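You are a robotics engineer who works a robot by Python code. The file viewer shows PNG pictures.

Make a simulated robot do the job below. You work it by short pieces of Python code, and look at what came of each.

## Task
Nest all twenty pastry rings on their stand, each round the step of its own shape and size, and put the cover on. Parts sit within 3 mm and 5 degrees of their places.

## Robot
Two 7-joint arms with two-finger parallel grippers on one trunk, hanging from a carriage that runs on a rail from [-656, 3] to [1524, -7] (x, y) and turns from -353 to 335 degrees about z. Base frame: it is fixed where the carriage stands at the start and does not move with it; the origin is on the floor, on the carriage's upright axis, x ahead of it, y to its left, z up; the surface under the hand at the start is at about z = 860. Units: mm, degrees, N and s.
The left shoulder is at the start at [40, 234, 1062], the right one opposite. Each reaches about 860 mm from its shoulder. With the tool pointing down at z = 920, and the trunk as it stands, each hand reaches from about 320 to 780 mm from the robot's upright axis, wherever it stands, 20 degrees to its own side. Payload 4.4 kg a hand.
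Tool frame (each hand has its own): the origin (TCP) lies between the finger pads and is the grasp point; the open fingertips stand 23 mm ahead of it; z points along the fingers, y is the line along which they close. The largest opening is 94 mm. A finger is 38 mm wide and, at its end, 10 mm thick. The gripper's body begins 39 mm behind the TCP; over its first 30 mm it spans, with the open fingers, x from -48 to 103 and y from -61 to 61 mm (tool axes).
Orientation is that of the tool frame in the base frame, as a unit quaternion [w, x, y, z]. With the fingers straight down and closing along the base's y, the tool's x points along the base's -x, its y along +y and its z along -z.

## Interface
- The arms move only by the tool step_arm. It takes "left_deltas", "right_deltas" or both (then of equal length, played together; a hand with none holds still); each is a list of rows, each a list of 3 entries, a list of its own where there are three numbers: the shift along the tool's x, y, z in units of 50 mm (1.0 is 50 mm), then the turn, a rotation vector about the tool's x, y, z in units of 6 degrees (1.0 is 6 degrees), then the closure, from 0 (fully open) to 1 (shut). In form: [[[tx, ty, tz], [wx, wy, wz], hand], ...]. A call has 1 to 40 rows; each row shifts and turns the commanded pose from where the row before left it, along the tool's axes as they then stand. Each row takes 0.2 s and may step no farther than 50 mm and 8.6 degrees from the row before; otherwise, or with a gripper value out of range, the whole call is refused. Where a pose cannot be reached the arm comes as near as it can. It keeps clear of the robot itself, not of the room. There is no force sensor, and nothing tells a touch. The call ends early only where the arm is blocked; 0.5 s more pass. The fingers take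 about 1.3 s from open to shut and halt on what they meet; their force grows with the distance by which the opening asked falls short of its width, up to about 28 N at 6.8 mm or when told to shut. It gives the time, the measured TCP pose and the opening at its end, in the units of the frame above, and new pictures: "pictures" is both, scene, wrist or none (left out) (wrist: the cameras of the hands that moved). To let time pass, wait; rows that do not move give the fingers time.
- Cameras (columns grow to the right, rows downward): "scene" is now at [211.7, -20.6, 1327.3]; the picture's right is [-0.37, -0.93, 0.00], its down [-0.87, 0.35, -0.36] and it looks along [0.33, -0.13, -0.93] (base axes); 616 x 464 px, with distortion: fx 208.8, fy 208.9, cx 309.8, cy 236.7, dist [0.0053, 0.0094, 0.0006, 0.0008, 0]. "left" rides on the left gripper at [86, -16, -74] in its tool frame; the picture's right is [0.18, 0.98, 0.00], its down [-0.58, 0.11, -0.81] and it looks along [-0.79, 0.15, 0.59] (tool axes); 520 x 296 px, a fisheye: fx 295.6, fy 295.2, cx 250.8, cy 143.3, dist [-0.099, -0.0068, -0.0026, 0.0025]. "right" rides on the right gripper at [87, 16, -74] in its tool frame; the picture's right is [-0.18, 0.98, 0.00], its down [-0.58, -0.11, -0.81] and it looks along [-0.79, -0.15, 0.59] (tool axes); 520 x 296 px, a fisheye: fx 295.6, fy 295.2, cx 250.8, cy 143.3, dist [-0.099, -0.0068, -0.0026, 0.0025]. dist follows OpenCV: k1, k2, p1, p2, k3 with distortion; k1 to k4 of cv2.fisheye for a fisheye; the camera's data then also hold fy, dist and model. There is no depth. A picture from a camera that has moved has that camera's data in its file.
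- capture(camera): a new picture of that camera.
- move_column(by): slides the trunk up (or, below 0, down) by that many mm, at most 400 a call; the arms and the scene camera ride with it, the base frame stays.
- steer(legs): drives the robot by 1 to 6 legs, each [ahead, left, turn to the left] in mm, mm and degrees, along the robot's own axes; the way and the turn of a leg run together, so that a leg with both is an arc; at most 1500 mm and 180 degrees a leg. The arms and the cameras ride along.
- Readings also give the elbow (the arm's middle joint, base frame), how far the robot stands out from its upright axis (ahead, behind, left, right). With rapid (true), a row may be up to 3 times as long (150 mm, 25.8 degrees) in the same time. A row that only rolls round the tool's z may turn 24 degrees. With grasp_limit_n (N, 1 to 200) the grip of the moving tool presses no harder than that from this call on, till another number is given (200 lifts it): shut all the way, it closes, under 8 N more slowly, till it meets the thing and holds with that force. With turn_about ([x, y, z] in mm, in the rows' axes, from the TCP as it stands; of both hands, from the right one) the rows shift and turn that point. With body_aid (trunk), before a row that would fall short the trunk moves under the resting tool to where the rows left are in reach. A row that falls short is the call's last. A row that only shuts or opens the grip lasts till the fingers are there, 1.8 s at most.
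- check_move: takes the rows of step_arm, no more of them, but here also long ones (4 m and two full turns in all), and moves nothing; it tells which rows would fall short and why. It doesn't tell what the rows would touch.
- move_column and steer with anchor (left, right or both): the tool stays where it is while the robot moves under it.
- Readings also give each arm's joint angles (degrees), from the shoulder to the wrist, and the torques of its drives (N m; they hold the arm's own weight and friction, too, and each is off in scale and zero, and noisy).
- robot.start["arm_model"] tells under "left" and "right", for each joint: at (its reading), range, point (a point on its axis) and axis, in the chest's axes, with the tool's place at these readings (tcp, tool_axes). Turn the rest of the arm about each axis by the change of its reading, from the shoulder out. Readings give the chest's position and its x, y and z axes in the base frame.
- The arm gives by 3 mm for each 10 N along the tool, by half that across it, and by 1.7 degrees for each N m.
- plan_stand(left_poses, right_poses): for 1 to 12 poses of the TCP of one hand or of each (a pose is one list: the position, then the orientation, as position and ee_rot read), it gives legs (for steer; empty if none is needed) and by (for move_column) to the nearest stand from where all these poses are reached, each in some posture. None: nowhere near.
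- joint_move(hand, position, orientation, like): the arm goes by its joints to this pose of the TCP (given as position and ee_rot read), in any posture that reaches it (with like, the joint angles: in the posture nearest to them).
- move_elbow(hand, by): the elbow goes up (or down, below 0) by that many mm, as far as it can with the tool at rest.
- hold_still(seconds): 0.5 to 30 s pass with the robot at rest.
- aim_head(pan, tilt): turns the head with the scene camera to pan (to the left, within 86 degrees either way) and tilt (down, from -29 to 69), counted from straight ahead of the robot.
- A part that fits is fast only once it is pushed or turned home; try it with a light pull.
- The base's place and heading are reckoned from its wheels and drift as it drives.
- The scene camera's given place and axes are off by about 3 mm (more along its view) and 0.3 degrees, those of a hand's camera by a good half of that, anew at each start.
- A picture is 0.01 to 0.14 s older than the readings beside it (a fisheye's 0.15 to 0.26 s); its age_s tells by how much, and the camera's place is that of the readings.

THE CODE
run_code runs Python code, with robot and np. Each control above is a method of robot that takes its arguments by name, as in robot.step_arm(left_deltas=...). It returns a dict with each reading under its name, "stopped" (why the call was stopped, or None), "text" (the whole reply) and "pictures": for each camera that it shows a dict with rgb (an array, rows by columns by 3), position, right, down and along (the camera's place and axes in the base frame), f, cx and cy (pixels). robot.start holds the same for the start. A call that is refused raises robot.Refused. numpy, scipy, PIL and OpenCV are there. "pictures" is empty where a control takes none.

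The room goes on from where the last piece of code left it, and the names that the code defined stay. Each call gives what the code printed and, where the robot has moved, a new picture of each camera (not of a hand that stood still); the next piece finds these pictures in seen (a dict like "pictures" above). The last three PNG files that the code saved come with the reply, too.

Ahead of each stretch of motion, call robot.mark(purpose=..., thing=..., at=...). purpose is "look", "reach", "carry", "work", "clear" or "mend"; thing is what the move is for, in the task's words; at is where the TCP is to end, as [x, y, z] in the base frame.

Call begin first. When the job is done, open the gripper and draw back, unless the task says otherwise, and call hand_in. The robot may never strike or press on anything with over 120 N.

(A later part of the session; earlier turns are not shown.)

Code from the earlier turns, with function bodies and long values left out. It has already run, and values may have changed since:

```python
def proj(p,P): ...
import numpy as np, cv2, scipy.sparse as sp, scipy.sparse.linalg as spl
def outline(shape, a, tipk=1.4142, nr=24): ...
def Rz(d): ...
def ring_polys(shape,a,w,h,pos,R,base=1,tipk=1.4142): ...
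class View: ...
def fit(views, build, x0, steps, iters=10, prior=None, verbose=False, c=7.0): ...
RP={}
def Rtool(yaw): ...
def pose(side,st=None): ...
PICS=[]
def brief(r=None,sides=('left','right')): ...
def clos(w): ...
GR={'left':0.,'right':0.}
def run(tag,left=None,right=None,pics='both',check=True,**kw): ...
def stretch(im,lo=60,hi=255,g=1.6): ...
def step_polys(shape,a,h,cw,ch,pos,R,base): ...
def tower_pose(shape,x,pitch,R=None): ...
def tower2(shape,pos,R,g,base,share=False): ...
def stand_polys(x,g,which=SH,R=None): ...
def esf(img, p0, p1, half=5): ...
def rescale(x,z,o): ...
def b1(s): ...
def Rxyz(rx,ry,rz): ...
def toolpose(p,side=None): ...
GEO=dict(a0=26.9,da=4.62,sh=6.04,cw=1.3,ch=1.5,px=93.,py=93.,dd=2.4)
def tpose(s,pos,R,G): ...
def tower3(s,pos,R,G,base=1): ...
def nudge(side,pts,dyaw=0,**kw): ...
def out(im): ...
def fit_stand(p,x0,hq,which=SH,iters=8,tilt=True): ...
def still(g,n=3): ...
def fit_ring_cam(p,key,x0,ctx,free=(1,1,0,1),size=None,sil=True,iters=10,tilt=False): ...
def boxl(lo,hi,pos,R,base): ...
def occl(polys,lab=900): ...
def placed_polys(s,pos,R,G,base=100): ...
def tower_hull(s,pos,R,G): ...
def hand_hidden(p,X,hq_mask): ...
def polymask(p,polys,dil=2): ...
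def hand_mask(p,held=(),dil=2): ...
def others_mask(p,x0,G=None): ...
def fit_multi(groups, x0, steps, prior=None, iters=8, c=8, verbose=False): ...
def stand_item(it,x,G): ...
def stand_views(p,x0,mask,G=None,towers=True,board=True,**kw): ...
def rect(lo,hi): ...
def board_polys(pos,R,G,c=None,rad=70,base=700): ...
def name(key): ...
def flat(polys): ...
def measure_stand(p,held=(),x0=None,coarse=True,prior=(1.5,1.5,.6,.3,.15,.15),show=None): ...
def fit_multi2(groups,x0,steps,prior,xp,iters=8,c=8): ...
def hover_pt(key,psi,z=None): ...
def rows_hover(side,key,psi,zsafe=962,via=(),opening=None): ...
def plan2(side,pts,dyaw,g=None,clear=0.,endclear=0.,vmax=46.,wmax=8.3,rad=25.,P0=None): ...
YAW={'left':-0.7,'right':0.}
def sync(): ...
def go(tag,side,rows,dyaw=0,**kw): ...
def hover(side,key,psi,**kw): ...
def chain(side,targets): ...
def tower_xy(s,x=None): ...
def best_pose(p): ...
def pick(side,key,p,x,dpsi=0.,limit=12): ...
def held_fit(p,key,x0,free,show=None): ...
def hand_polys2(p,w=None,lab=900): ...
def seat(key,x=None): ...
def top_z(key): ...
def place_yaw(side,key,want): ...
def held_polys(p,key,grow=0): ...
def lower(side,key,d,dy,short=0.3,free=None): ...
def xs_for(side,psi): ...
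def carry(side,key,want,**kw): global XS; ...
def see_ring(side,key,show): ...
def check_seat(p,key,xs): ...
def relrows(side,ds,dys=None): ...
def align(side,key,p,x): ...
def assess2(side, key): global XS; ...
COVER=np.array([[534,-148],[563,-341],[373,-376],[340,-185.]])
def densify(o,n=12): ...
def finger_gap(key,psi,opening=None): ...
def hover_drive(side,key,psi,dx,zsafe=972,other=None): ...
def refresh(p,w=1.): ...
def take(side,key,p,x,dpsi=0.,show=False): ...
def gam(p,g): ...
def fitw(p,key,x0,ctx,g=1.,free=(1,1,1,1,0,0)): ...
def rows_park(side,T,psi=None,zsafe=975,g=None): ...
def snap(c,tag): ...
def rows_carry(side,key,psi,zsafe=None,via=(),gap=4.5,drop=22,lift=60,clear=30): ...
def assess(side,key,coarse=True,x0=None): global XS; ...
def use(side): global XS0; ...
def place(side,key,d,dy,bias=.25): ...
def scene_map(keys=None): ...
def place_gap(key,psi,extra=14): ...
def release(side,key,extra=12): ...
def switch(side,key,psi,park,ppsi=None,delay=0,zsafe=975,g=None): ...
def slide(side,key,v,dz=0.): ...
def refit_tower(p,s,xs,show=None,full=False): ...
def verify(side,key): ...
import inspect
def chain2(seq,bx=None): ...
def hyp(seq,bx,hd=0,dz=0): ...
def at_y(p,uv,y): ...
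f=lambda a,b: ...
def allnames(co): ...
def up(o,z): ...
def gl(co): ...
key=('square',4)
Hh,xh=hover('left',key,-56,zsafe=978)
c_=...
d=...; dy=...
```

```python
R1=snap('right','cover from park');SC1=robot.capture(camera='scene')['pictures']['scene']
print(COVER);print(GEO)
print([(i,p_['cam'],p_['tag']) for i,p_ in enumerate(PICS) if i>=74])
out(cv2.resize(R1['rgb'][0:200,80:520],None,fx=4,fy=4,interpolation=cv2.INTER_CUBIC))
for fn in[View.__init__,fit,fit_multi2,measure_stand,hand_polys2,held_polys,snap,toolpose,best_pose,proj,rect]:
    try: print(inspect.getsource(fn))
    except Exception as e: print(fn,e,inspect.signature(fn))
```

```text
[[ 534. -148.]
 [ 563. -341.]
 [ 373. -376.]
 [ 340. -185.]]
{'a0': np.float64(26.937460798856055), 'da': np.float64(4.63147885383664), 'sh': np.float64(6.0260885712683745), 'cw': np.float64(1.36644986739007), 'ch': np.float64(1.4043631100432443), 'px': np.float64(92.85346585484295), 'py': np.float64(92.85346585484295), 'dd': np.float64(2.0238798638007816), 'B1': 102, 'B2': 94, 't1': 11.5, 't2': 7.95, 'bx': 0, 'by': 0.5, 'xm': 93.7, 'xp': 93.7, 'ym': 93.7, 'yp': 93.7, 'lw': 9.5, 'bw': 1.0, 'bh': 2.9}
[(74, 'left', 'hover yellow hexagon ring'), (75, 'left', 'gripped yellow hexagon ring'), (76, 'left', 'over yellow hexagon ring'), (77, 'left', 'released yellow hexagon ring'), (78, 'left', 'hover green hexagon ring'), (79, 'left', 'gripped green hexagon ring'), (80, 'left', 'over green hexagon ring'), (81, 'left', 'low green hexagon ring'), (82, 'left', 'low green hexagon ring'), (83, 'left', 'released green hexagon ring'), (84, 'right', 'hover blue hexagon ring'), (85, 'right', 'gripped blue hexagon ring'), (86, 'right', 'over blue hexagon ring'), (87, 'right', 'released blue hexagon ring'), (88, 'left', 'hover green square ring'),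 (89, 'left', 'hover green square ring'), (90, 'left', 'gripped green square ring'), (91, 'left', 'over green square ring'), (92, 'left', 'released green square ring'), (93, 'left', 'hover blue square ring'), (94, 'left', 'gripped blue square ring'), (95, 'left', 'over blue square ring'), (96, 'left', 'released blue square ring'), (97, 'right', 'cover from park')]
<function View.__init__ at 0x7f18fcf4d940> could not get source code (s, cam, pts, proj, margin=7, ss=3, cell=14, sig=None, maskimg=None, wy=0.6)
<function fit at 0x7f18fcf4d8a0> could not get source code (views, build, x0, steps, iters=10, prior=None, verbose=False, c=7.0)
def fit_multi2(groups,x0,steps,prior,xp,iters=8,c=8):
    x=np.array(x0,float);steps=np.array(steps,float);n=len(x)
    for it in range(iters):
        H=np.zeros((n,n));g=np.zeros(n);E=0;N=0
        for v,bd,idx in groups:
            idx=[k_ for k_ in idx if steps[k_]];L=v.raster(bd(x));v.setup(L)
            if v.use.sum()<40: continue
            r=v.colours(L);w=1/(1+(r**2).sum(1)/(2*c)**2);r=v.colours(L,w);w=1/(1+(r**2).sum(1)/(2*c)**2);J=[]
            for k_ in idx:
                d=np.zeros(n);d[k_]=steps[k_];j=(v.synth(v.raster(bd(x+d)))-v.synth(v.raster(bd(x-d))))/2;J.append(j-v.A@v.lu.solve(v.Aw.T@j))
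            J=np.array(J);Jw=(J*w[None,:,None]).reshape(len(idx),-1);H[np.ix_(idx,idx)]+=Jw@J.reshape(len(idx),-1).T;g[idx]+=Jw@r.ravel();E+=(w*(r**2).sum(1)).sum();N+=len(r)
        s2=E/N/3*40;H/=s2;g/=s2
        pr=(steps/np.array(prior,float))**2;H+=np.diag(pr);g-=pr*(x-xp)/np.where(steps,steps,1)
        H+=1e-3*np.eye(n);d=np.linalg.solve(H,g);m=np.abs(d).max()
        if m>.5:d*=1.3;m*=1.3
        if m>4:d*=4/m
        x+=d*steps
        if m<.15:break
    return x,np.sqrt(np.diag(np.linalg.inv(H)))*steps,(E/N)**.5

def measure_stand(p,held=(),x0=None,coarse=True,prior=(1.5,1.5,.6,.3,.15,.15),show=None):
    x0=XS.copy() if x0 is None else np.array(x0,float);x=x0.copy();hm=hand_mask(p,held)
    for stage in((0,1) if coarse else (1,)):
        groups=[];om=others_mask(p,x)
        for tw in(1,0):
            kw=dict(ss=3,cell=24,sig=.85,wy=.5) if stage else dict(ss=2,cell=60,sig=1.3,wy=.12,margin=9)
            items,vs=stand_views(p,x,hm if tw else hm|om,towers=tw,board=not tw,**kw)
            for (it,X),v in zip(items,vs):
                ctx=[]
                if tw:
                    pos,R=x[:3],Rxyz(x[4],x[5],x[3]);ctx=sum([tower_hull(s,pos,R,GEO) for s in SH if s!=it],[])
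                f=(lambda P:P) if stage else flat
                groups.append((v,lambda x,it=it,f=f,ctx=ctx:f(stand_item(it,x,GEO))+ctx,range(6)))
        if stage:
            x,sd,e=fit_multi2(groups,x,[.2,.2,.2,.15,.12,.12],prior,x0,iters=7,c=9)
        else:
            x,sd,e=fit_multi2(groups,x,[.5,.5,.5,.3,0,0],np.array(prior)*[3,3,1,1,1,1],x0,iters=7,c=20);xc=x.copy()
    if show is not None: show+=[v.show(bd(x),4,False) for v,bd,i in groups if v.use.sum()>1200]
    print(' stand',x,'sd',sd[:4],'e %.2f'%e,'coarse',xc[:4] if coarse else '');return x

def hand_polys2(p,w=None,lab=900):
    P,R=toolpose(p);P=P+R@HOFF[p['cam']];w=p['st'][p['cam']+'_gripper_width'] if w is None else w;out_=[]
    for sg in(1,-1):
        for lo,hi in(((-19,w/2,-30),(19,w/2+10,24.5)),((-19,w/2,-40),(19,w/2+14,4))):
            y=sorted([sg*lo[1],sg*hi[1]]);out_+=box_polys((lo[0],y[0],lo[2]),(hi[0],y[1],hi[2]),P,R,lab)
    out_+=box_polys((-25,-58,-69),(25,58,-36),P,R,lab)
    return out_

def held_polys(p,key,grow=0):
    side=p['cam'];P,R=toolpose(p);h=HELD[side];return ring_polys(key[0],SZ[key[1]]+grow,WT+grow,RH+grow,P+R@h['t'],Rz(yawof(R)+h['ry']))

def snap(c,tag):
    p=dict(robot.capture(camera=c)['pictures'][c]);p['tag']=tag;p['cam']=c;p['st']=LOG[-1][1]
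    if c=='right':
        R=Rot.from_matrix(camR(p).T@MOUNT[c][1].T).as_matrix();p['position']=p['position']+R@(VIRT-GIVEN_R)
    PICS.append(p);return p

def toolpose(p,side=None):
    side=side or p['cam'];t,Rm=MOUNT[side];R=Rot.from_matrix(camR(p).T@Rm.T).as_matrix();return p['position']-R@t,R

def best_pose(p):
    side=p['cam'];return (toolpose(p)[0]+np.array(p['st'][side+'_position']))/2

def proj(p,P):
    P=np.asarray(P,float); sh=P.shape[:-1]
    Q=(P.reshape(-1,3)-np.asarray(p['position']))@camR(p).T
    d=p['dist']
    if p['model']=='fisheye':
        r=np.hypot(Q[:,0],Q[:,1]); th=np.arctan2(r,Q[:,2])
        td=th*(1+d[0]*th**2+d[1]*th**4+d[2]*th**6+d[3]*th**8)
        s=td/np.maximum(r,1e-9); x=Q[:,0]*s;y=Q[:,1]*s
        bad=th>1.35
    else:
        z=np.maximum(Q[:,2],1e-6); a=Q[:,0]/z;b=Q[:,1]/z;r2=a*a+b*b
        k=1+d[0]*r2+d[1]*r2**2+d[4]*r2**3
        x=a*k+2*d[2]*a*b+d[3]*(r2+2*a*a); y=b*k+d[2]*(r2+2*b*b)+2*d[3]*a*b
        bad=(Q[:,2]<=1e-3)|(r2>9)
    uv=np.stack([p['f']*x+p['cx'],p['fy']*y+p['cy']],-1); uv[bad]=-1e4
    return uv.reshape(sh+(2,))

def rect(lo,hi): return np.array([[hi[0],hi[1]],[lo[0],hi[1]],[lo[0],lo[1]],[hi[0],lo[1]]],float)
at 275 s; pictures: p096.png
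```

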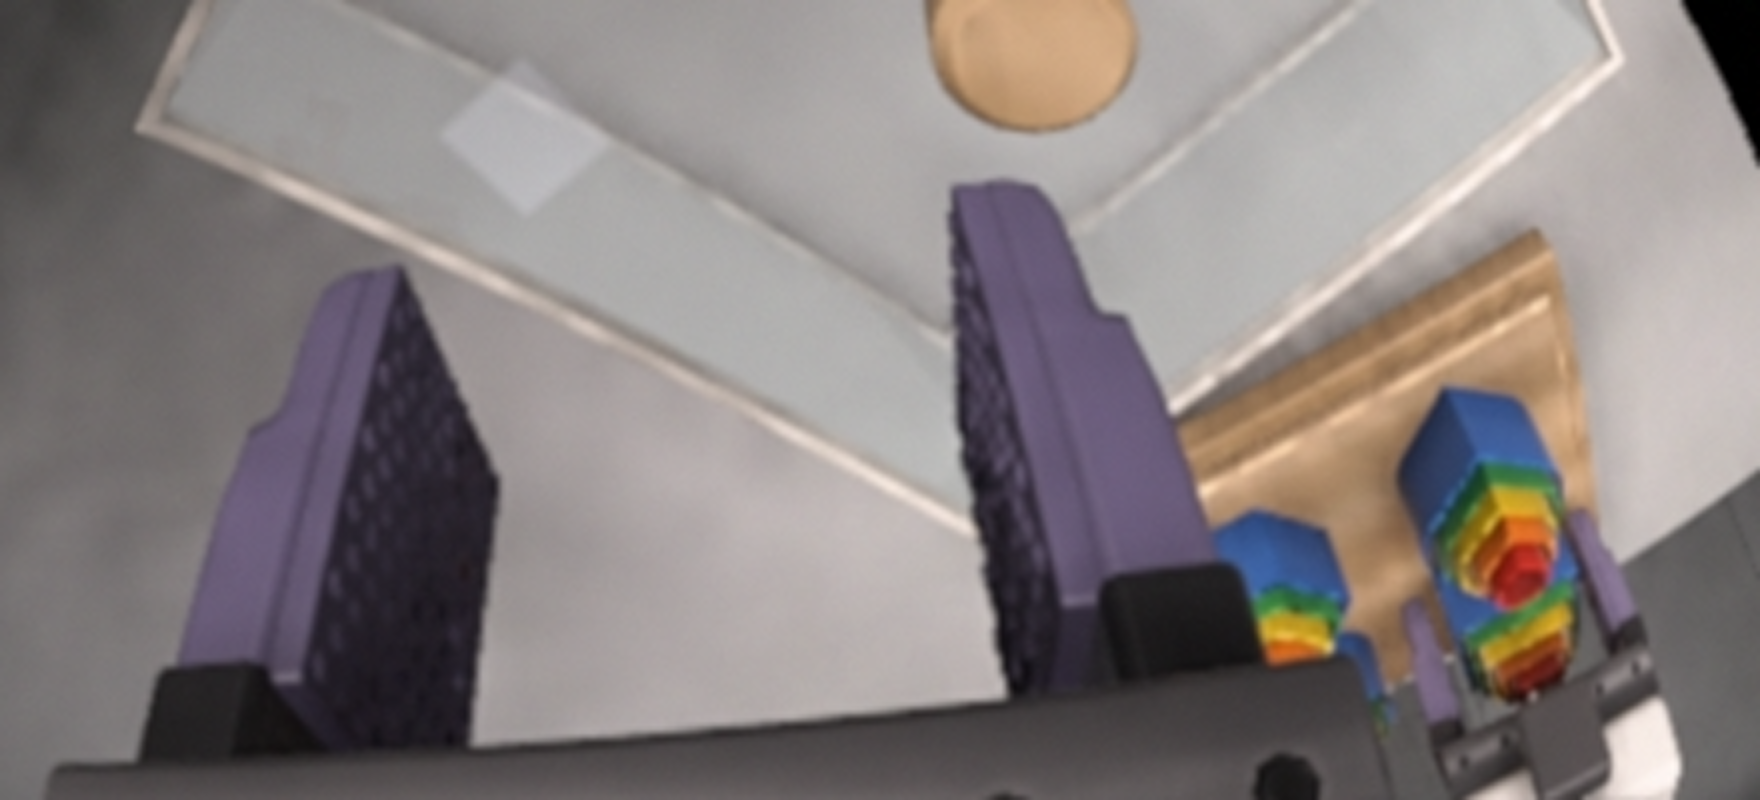

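```python
def big(p,u0,v0,u1,v1,s=5,rot=False,gain=1.0):
    im=cv2.resize(p['rgb'][v0:v1,u0:u1],None,fx=s,fy=s,interpolation=cv2.INTER_CUBIC)
    im=np.clip(im*gain,0,255).astype(np.uint8)
    return im[::-1,::-1].copy() if rot else im
out(np.hstack([big(PICS[76],0,40,180,260,5),big(PICS[94],370,40,520,260,5)]))
cand=[]
for i,p_ in enumerate(PICS):
    uv=proj(p_,up(COVER,924)); uvk=proj(p_,np.array([[452,-258,940.]]))
    n_=int(((uv[:,0]>0)&(uv[:,0]<520)&(uv[:,1]>0)&(uv[:,1]<296)).sum())
    if n_>=2: cand.append((i,p_['cam'],p_['tag'],n_,np.round(uvk[0]).tolist(),round(float(np.linalg.norm(p_['position']-[452,-258,920])))))
for c_ in cand: print(c_)
```

```text
(10, 'left', 'hover red drop ring', 2, [-21.0, 188.0], 367)
(11, 'left', 'gripped red drop ring', 2, [-30.0, 218.0], 355)
(12, 'left', 'over red drop ring', 4, [376.0, 244.0], 336)
(13, 'left', 'released red drop ring', 4, [381.0, 251.0], 334)
(14, 'left', 'hover orange drop ring', 4, [279.0, 292.0], 588)
(16, 'left', 'over orange drop ring', 4, [390.0, 222.0], 338)
(17, 'left', 'released orange drop ring', 4, [394.0, 253.0], 328)
(20, 'left', 'over red round ring', 4, [329.0, 267.0], 434)
(21, 'left', 'over red round ring', 4, [331.0, 271.0], 434)
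(22, 'left', 'over red round ring', 4, [331.0, 273.0], 429)
(23, 'left', 'released red round ring', 4, [334.0, 274.0], 430)
(26, 'left', 'over red hexagon ring', 3, [486.0, 188.0], 306)
(27, 'left', 'released red hexagon ring', 3, [493.0, 195.0], 303)
(31, 'left', 'over orange hexagon ring', 3, [482.0, 170.0], 312)
(32, 'left', 'low orange hexagon ring', 3, [493.0, 199.0], 301)
(33, 'left', 'low orange hexagon ring', 3, [495.0, 200.0], 302)
(34, 'left', 'released orange hexagon ring', 3, [494.0, 202.0], 301)
(35, 'left', 'hover orange round ring', 3, [486.0, 231.0], 501)
(36, 'left', 'gripped orange round ring', 3, [491.0, 252.0], 495)
(37, 'left', 'over orange round ring', 4, [414.0, 230.0], 424)
(38, 'left', 'released orange round ring', 4, [418.0, 256.0], 412)
(41, 'left', 'over yellow round ring', 4, [412.0, 231.0], 423)
(42, 'left', 'released yellow round ring', 4, [417.0, 262.0], 412)
(44, 'right', 'hover yellow drop ring', 2, [-10000.0, -10000.0], 102)
(46, 'right', 'over yellow drop ring', 4, [192.0, 245.0], 350)
(47, 'right', 'released yellow drop ring', 4, [190.0, 282.0], 339)
(48, 'right', 'hover green drop ring', 4, [302.0, 274.0], 335)
(49, 'right', 'gripped green drop ring', 2, [309.0, 309.0], 316)
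(56, 'left', 'hover orange square ring', 3, [56.0, 244.0], 444)
(57, 'left', 'gripped orange square ring', 3, [53.0, 272.0], 433)
(58, 'left', 'over orange square ring', 4, [239.0, 261.0], 437)
(59, 'left', 'low orange square ring', 4, [241.0, 281.0], 433)
(60, 'left', 'low orange square ring', 4, [240.0, 283.0], 431)
(61, 'left', 'released orange square ring', 4, [240.0, 283.0], 431)
(62, 'left', 'hover yellow square ring', 4, [192.0, 265.0], 328)
(63, 'left', 'gripped yellow square ring', 3, [197.0, 304.0], 308)
(64, 'left', 'over yellow square ring', 4, [244.0, 261.0], 438)
(65, 'left', 'released yellow square ring', 4, [242.0, 288.0], 430)
(66, 'left', 'hover green round ring', 3, [28.0, 240.0], 549)
(67, 'left', 'gripped green round ring', 3, [22.0, 259.0], 530)
(68, 'left', 'over green round ring', 4, [179.0, 253.0], 434)
(69, 'left', 'released green round ring', 4, [177.0, 287.0], 425)
(70, 'left', 'hover blue round ring', 4, [90.0, 258.0], 450)
(71, 'left', 'gripped blue round ring', 4, [84.0, 283.0], 429)
(72, 'left', 'over blue round ring', 4, [181.0, 256.0], 436)
(73, 'left', 'released blue round ring', 4, [177.0, 290.0], 426)
(76, 'left', 'over yellow hexagon ring', 3, [70.0, 199.0], 326)
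(77, 'left', 'released yellow hexagon ring', 3, [60.0, 240.0], 314)
(80, 'left', 'over green hexagon ring', 3, [67.0, 201.0], 327)
(81, 'left', 'low green hexagon ring', 3, [59.0, 240.0], 313)
(82, 'left', 'low green hexagon ring', 3, [57.0, 243.0], 312)
(83, 'left', 'released green hexagon ring', 3, [57.0, 243.0], 312)
(91, 'left', 'over green square ring', 4, [239.0, 263.0], 436)
(92, 'left', 'released green square ring', 4, [242.0, 290.0], 428)
(93, 'left', 'hover blue square ring', 4, [437.0, 234.0], 334)
(94, 'left', 'gripped blue square ring', 2, [459.0, 266.0], 308)
(95, 'left', 'over blue square ring', 4, [241.0, 262.0], 435)
(96, 'left', 'released blue square ring', 4, [242.0, 296.0], 426)
(97, 'right', 'cover from park', 3, [335.0, 8.0], 179)
at 275 s; pictures: p097.png
```

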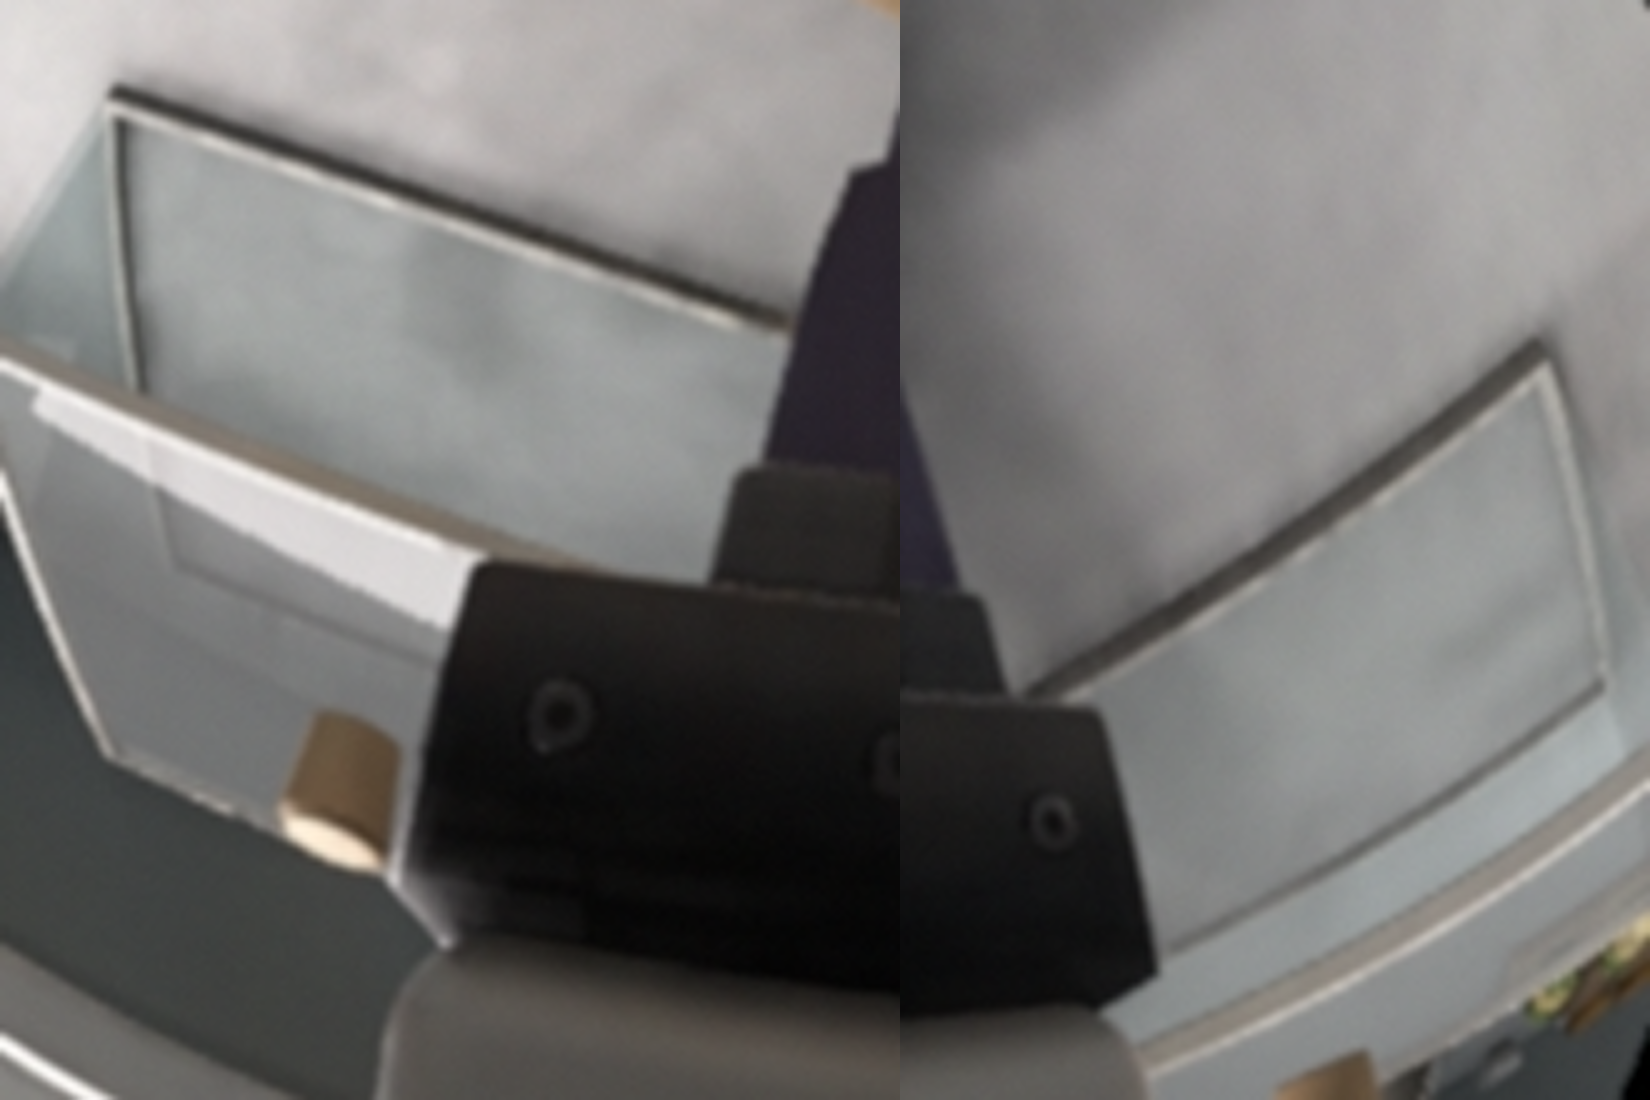

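```python
CV=dict(A=97.5,bw=3.,bh=3.,H=71.,tw=3.,th=3.,kr=12.,kh=28.,kc=1.5)
def cover_polys(pos,R,C,parts='btk'):
    pos=np.array(pos,float);P=[]
    if 'b' in parts: P+=ring_polys('square',C['A'],C['bw'],C['bh'],pos,R,300)
    if 't' in parts: P+=ring_polys('square',C['A']+C.get('dA',0),C['tw'],C['th'],pos+R@[0,0,C['H']-C['th']],R,320)
    if 'k' in parts: P+=step_polys('round',C['kr'],C['kh'],C['kc'],C['kc'],pos+R@[0,0,C['H']],R,340)
    return P
def draw_cover(p,pos,R,C,s=3,box=None,gain=1.):
    u0,v0,u1,v1=box or (0,0,p['rgb'].shape[1],p['rgb'].shape[0])
    im=np.clip(cv2.resize(np.ascontiguousarray(p['rgb'][v0:v1,u0:u1]),None,fx=s,fy=s,interpolation=cv2.INTER_CUBIC)*gain,0,255).astype(np.uint8)
    def pl(X,col):
        X=np.vstack([X,X[:1]]);Q=np.vstack([np.linspace(X[i],X[i+1],20 if len(X)<8 else 2) for i in range(len(X)-1)]);uv=proj(p,Q@R.T+pos);ok=uv[:,0]>-5000
        q=((uv-[u0,v0]+.5)*s-.5)
        for i in range(len(q)-1):
            if ok[i] and ok[i+1]: cv2.line(im,tuple(np.round(q[i]*16).astype(int)),tuple(np.round(q[i+1]*16).astype(int)),col,1,cv2.LINE_AA,4)
    A=C['A'];sq=lambda a:rect([-a,-a],[a,a])
    pl(up(sq(A),0),(255,0,255));pl(up(sq(A+C.get('dA',0)),C['H']),(255,0,255));pl(up(sq(A+C.get('dA',0)-C['tw']),C['H']),(0,255,255));pl(up(sq(A-C['bw']),C['bh']),(0,255,255))
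    o=outline('round',C['kr']);pl(up(o,C['H']),(255,0,255));pl(up(o,C['H']+C['kh']-C['kc']),(255,0,255))
    return im
xc0=np.array([452.,-261.,853.3,9.5])
ims=[draw_cover(PICS[i],xc0[:3],Rz(xc0[3]),CV,s=1.8) for i in(97,76,93,44,26,48)]
out(np.vstack([np.hstack(ims[i:i+2]) for i in(0,2,4)]))
```

```text
at 275 s; pictures: p098.png
```

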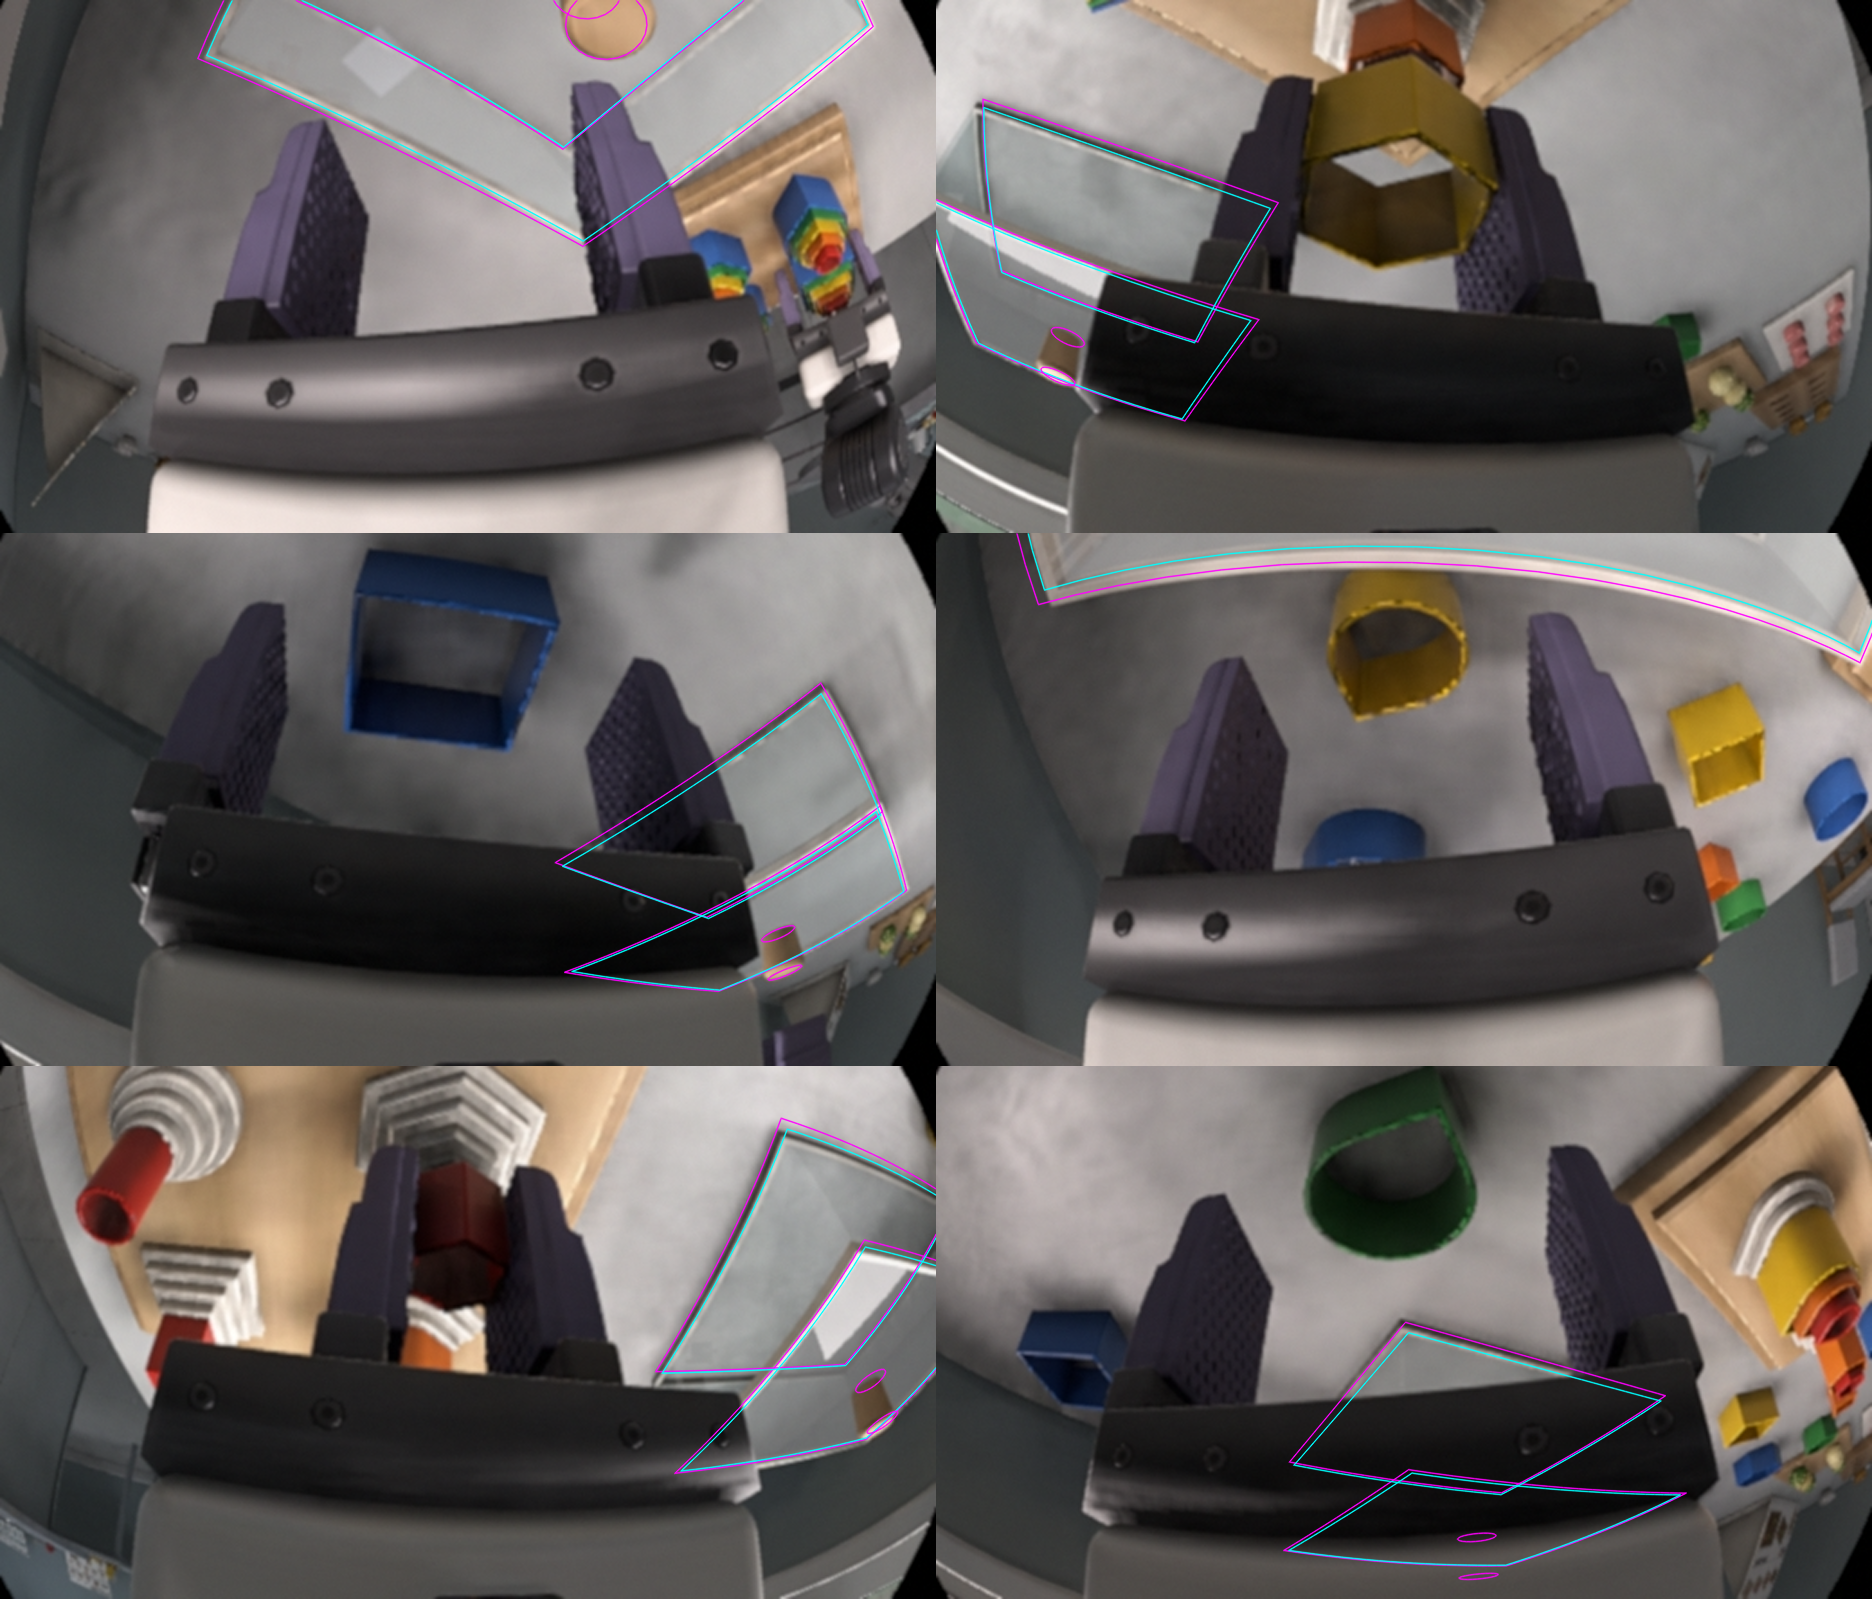

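```python
import time
GK=['A','bw','bh','H','tw','th','kr','kh']
def cpts(pos,R,C):
    A=C['A'];X=[]
    for z in(0,C['H']):
        o=up(rect([-A,-A],[A,A]),z);X+=[np.linspace(o[i],o[(i+1)%4],16) for i in range(4)]
    X+=[up(outline('round',C['kr']),C['H']+z) for z in(0,C['kh'])]
    return np.vstack(X)@R.T+pos
def cview(p,pos,R,C,mask=None,**kw):
    X=cpts(pos,R,C);uv=proj(p,X);h,w=p['rgb'].shape[:2];ok=(uv[:,0]>-10)&(uv[:,0]<w+10)&(uv[:,1]>-10)&(uv[:,1]<(225 if p.get('cam')!='scene' else h))
    return View(p,X[ok],proj,maskimg=mask,**kw)
def subdiv(polys,L=28):
    """split long quads, as straight edges bend in the fisheye"""
    o=[]
    for q,l in polys:
        if len(q)==4:
            e=[np.linalg.norm(q[(i+1)%4]-q[i]) for i in range(4)];i=int(np.argmax(e))
            if e[i]>L:
                a,b_,c_,d_=[q[(i+j)%4] for j in range(4)];n=int(np.ceil(e[i]/L));t=np.linspace(0,1,n+1)[:,None]
                o.append((np.vstack([a+(b_-a)*t,c_+(d_-c_)*t]),l));continue
        o.append((q,l))
    return o
print([(len(q),l) for q,l in cover_polys(xc0[:3],Rz(9.5),CV,'b')])
p_=PICS[97];t0=time.time();v=cview(p_,xc0[:3],Rz(xc0[3]),CV,hand_mask(p_),ss=3,cell=24,sig=.85,wy=.6)
pl=cover_polys(xc0[:3],Rz(xc0[3]),CV);L=v.raster(pl);v.setup(L);print(time.time()-t0,v.use.sum())
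out(np.vstack([v.show(pl,2,False),v.show(subdiv(pl),2,False)]))
```

```text
[(4, 301), (4, 307), (4, 300), (4, 302), (4, 308), (4, 300), (4, 303), (4, 309), (4, 300), (4, 304), (4, 310), (4, 300)]
0.3559079170227051 14596
at 275 s; pictures: p099.png
```

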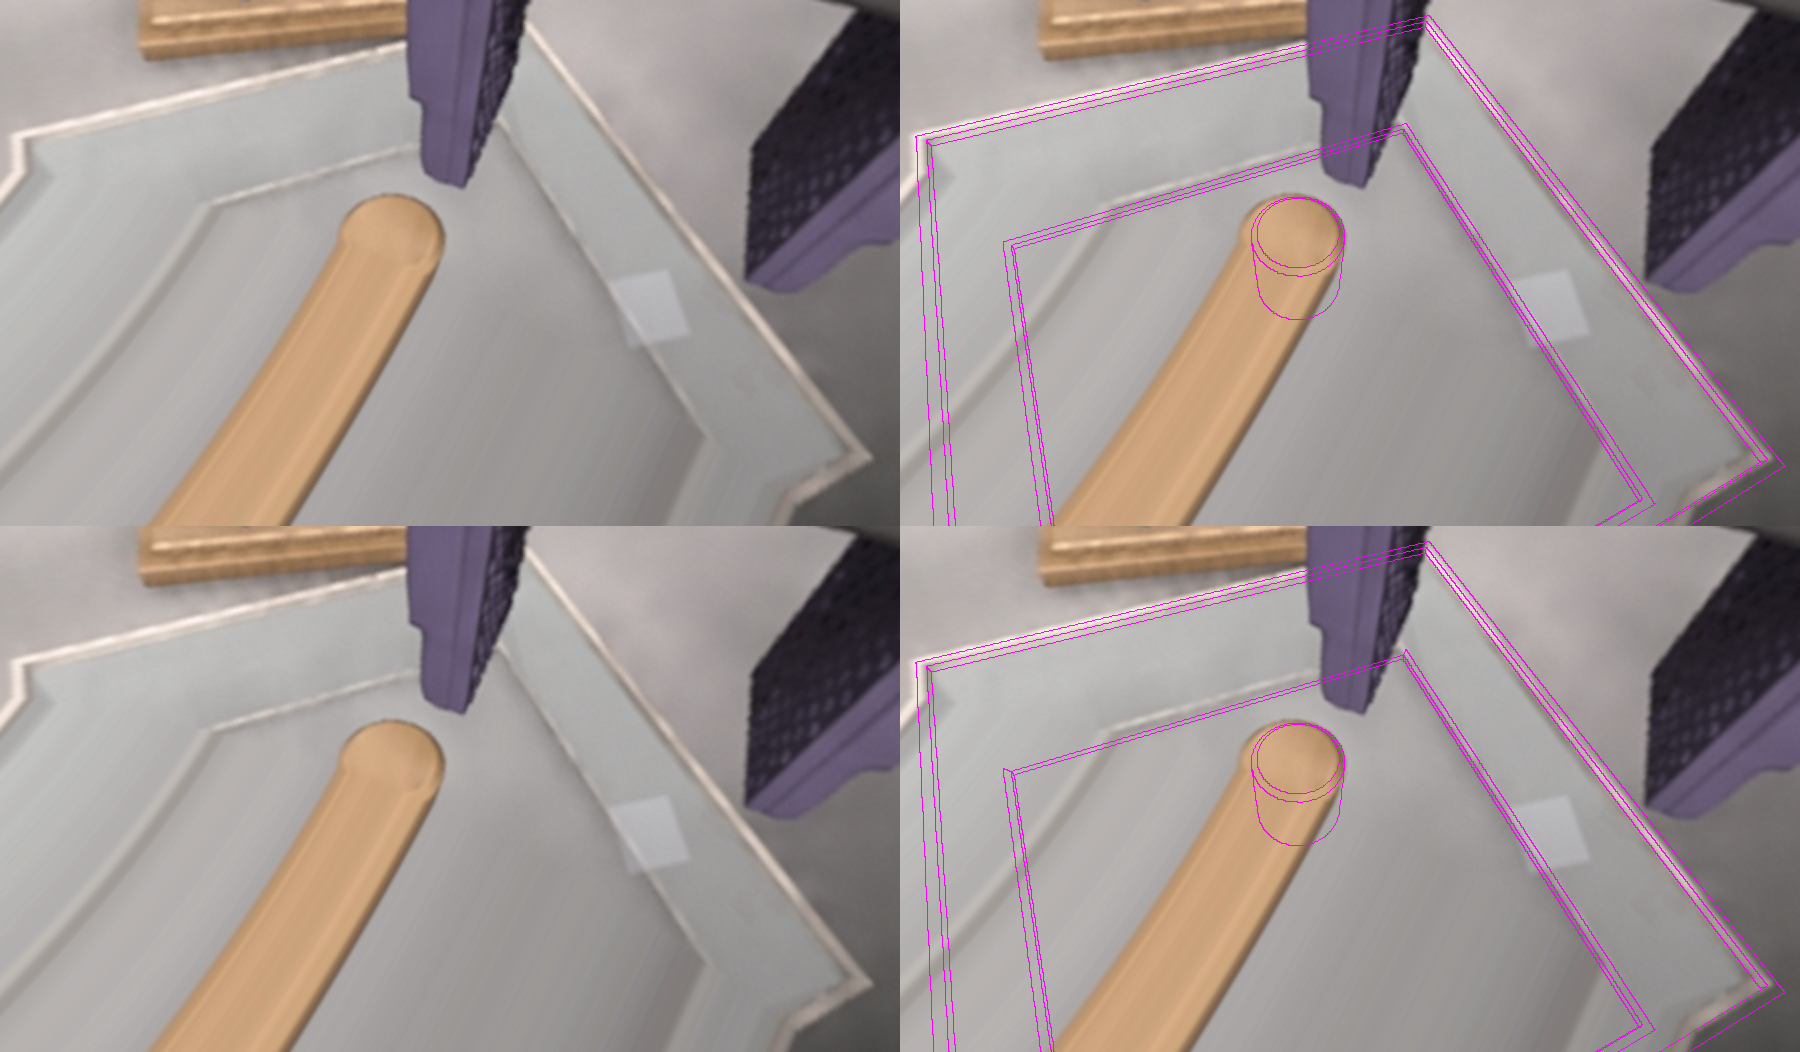

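```python
def cover_pieces(C,n=4):
    """list of (centre, [(quad,label)]) in the cover's frame"""
    o=[]
    for lev,(A,w,z0,z1,base) in enumerate(((C['A'],C['bw'],0,C['bh'],300),(C['A'],C['tw'],C['H']-C['th'],C['H'],320))):
        for j in range(4):
            Rj=Rz(90*j)
            for i in range(n):
                t0,t1=-1+2*i/n,-1+2*(i+1)/n
                o0,o1=[A,t0*A],[A,t1*A]
                i0=[A-w,max(t0*A,-(A-w))];i1=[A-w,min(t1*A,A-w)]
                Q=[(np.array([o0+[z0],o1+[z0],o1+[z1],o0+[z1]]),base+1+j),(np.array([i1+[z0],i0+[z0],i0+[z1],i1+[z1]]),base+7+j),(np.array([o0+[z1],o1+[z1],i1+[z1],i0+[z1]]),base)]
                o.append((Rj@[A-w/2,(t0+t1)/2*A,(z0+z1)/2],[(q@Rj.T,l) for q,l in Q],(Rj@[A-w/2,t0*A,(z0+z1)/2],Rj@[A-w/2,t1*A,(z0+z1)/2])))
    o.append((np.array([0,0,C['H']+C['kh']/2]),step_polys('round',C['kr'],C['kh'],C['kc'],C['kc'],np.array([0,0,C['H']]),np.eye(3),340),None))
    return o
def cov_R(x): return Rxyz(x[4],x[5],x[3]) if len(x)>4 else Rz(x[3])
def cover_groups(p,x,C,mask,skip=(),**kw):
    """views of the cover's pieces; each with the indices of the pieces that show in it"""
    pcs=cover_pieces(C);R=cov_R(x);cam=np.array(p['position']);G=[]
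    D=np.array([R@c+x[:3]-cam for c,_,_ in pcs]);D/=np.linalg.norm(D,axis=1,keepdims=True)
    for i,(c,Q,e) in enumerate(pcs):
        if i in skip: continue
        X=(np.linspace(e[0],e[1],9) if e is not None else np.vstack([q for q,l in Q]))@R.T+x[:3]
        vis=~hand_hidden(p,X,mask)
        if vis.mean()<.3: continue
        Xv=X[vis]
        if e is not None: Xv=np.vstack([Xv+[0,0,2],Xv-[0,0,2]])
        near=[j for j in range(len(pcs)) if D[j]@D[i]>np.cos(np.radians(38))]
        G.append((i,View(p,Xv,proj,maskimg=mask,**kw),near))
    return G
def cover_build(x,C,near,fl=False):
    pcs=cover_pieces(C);R=cov_R(x)
    return [(q@R.T+x[:3],(l//20*20 if fl else l)) for j in near for q,l in pcs[j][1]]
def fit_cover(p,x0,C,mask=None,prior=(3,3,1,1,.3,.3),coarse=True,skip=(),ctx=(),show=None):
    mask=hand_mask(p) if mask is None else mask;x0=np.r_[x0,0,0][:6].astype(float);x=x0.copy();ctx=list(ctx)
    for stage in((0,0,1) if coarse else(1,)):
        kw=dict(ss=3,cell=30,sig=.85,wy=.6,margin=7) if stage else dict(ss=2,cell=90,sig=1.6,wy=.8,margin=11)
        G=cover_groups(p,x,C,mask,skip,**kw)
        gr=[(v,lambda x,near=near:cover_build(x,C,near)+ctx,range(6)) for i,v,near in G]
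        x,sd,e=fit_multi2(gr,x,[.2,.2,.2,.12,.1,.1] if stage else [.6,.6,.6,.35,0,0],prior,x0,iters=6,c=9 if stage else 18)
    if show is not None: show+=[v.show(bd(x),4,False) for v,bd,_ in gr]
    return x,sd,e
CVP={}
for i in(97,76,77,93,94,26,27,12,16,44):
    t0=time.time();p_=PICS[i];x0=xc0+[0,2 if p_['cam']=='right' else -2,0,0]
    x,sd,e=fit_cover(p_,x0,CV,prior=(4,4,1,1,.15,.15));CVP[i]=x;print(i,p_['cam'],x,sd[:4],'e %.2f'%e,'%.0fs'%(time.time()-t0))
ims=[draw_cover(PICS[i],CVP[i][:3],cov_R(CVP[i]),CV,s=1.8) for i in(97,76,93,44,26,12)]
out(np.vstack([np.hstack(ims[i:i+2]) for i in(0,2,4)]))
```

```text
97 right [ 451.85 -260.92  854.36    9.65   -0.01    0.01] [0.04 0.05 0.05 0.03] e 3.21 8s
76 left [ 448.91 -262.05  853.42    9.27   -0.      0.34] [0.1  0.08 0.07 0.06] e 5.93 20s
77 left [ 448.29 -262.05  854.27    9.77   -0.08   -0.21] [0.16 0.1  0.07 0.08] e 4.57 15s
93 left [ 454.   -259.52  852.82    9.72   -0.1    -0.45] [0.1  0.06 0.09 0.04] e 4.22 21s
94 left [ 449.51 -261.68  855.85    9.19    0.01   -0.14] [0.1  0.17 0.08 0.11] e 3.45 23s
26 left [ 445.34 -263.93  853.36    9.53   -0.37    0.3 ] [0.06 0.06 0.06 0.03] e 5.36 43s
27 left [ 448.06 -260.    853.82    9.54    0.59    0.01] [0.1  0.08 0.07 0.04] e 5.88 41s
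12 left [ 448.03 -262.46  854.24    9.73    0.22   -0.19] [0.13 0.13 0.17 0.08] e 5.18 24s
16 left [ 446.38 -260.59  854.39    9.77    0.48    0.35] [0.08 0.11 0.1  0.05] e 6.00 33s
44 right [ 442.83 -247.82  867.29    9.31   -0.54    0.91] [0.08 0.06 0.12 0.04] e 3.42 16s
at 275 s; pictures: p100.png
```

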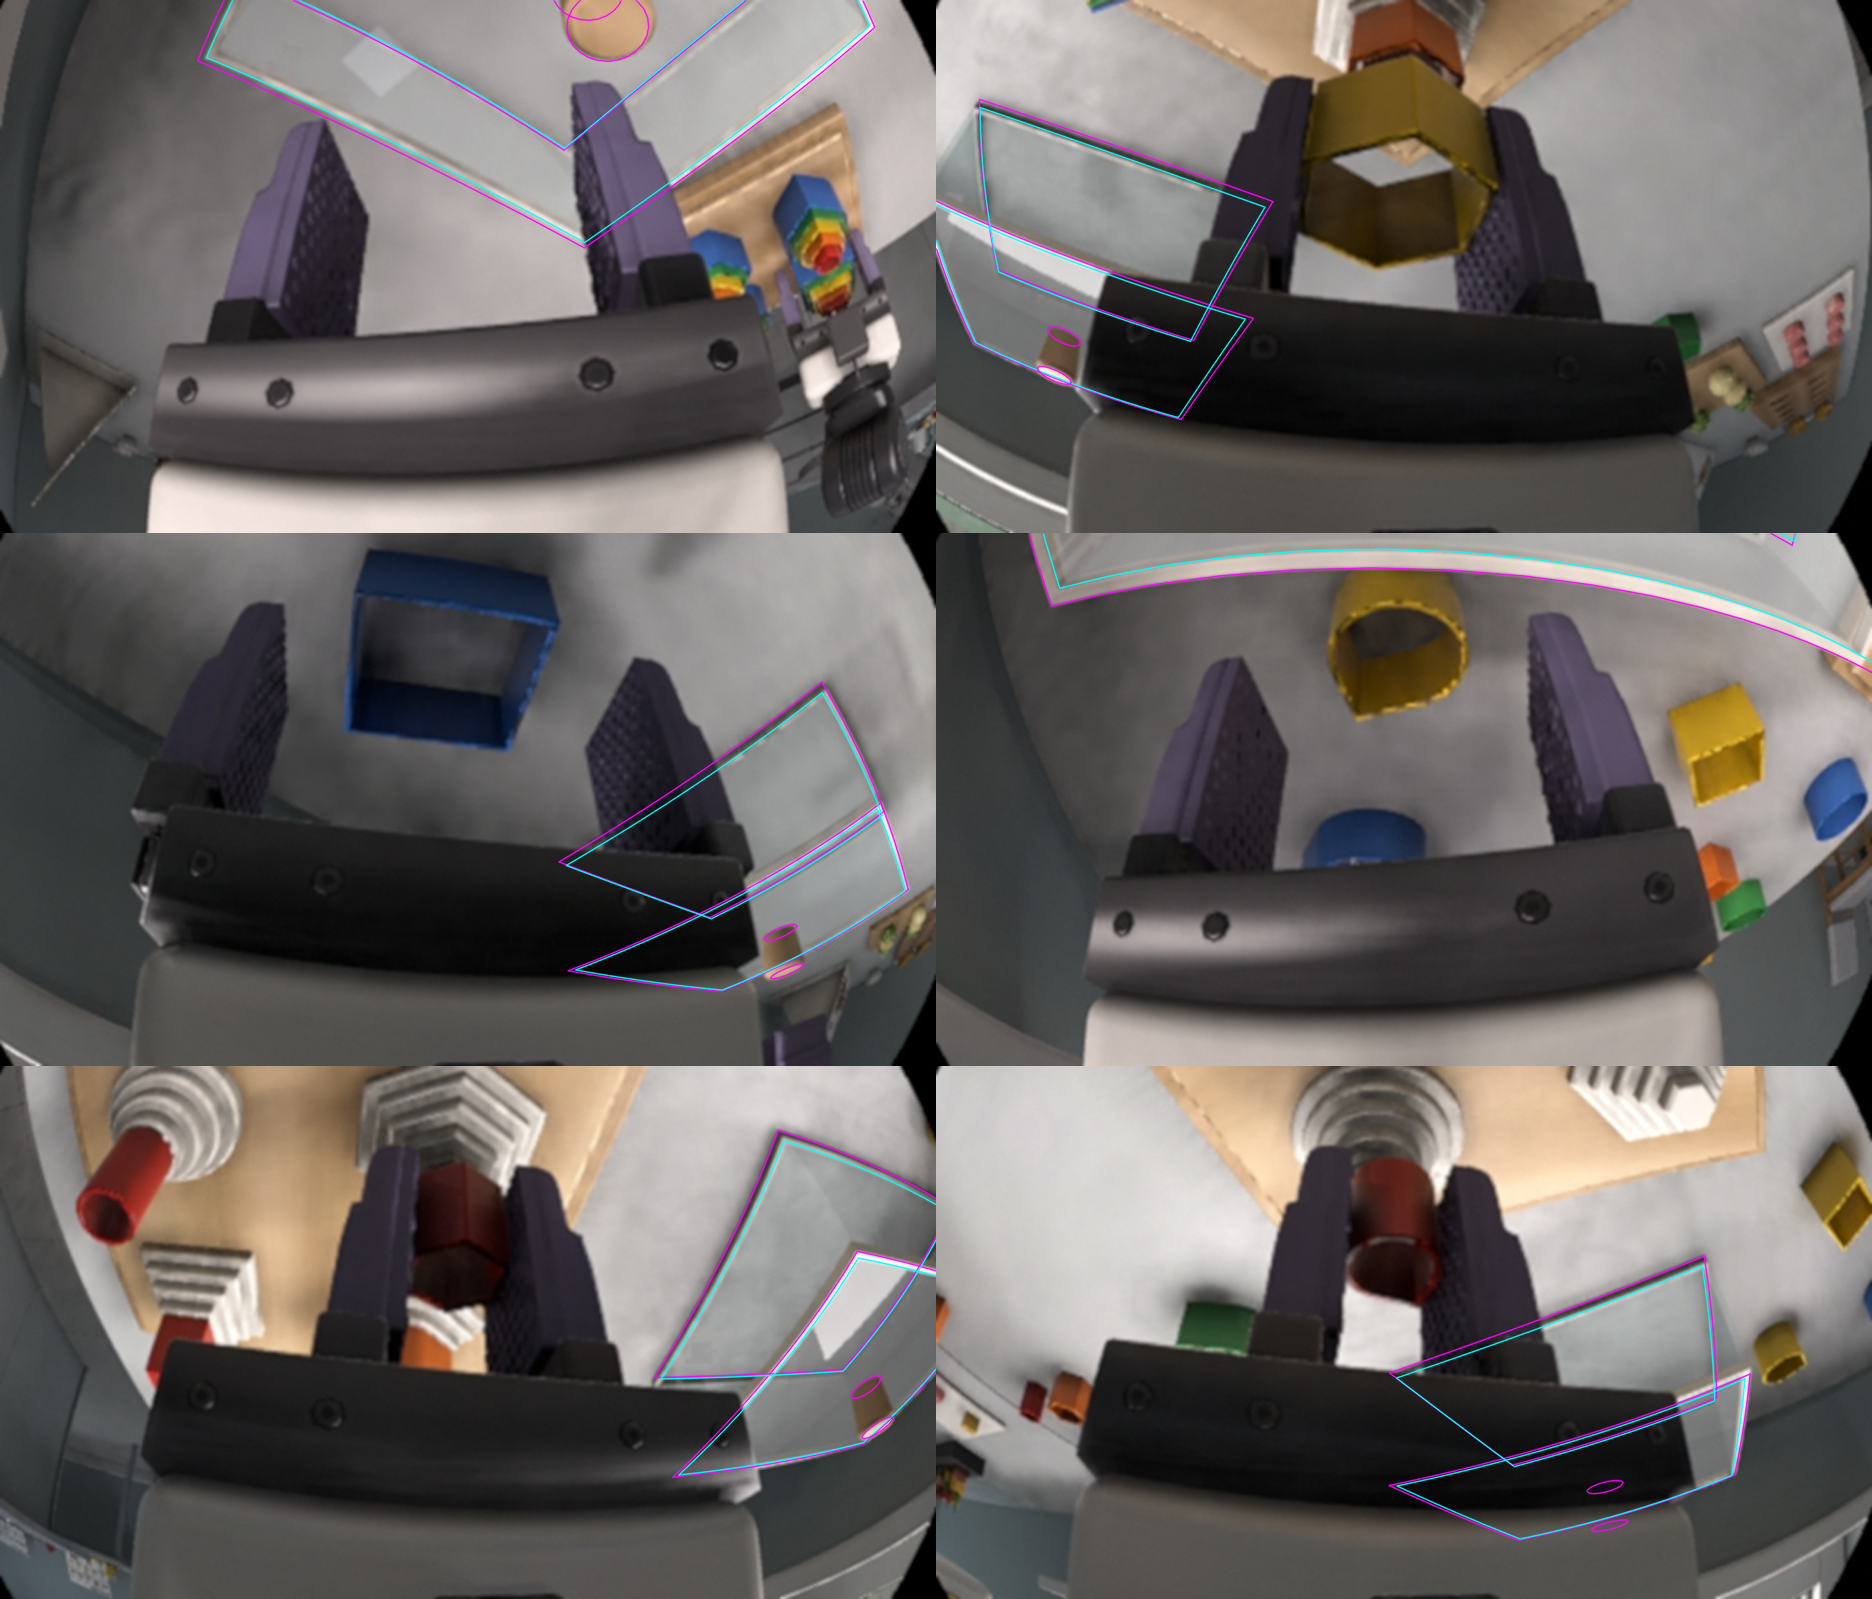

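```python
P=pose('left')[0]
lrows=plan2('left',[[P[0],P[1],1030],[455,235,1060]],-90-YAW['left'],clos(94),clear=(975-P[2])*.9,rad=50)
psi=9.6;T=np.array([452,-260,989.])+Rtool(psi)@[14,0,0]
rrows=plan2('right',[[T[0]+6,T[1]-2,1006],T],psi-YAW['right'],clos(56),rad=12)
rrows=still(GR['right'],max(0,len(lrows)-len(rrows)))+rrows+still(clos(56),3)
print(len(lrows),len(rrows))
robot.mark(purpose='reach',thing='cover',at=[452.,-260.,950.])
run('hover cover',left=lrows,right=rrows);YAW['left']=-90;YAW['right']=psi;sync();brief();use('right')
CH=snap('right','hover cover');LV=snap('left','stand from side')
out(np.vstack([cv2.resize(CH['rgb'][:215],None,fx=3.6,fy=3.6,interpolation=cv2.INTER_CUBIC),cv2.resize(LV['rgb'][:215],None,fx=3.6,fy=3.6,interpolation=cv2.INTER_CUBIC)]))
```

```text
9 12
t 277.4 base [-133.0, 3.2, -6.7] chest [-135.8, -0.6, 1256.5] out [655.0, 94.0, 578.0, 485.0]
left [454.3, 235.9, 1060.7] yaw -90.0 tilt [-0.57 -0.41] w 94.2 elbow [223.5, 465.7, 1245.6] q [87.9, 51.0, -92.4, 94.0, 89.0, -86.2, -39.9]
right [438.5, -261.0, 989.0] yaw 9.4 tilt [-0.02  0.23] w 56.1 elbow [189.0, -446.8, 1254.7] q [91.8, 31.2, -110.7, 81.4, 94.8, -70.5, 32.7]
at 277 s; pictures: scene, right, left, p101.png
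```

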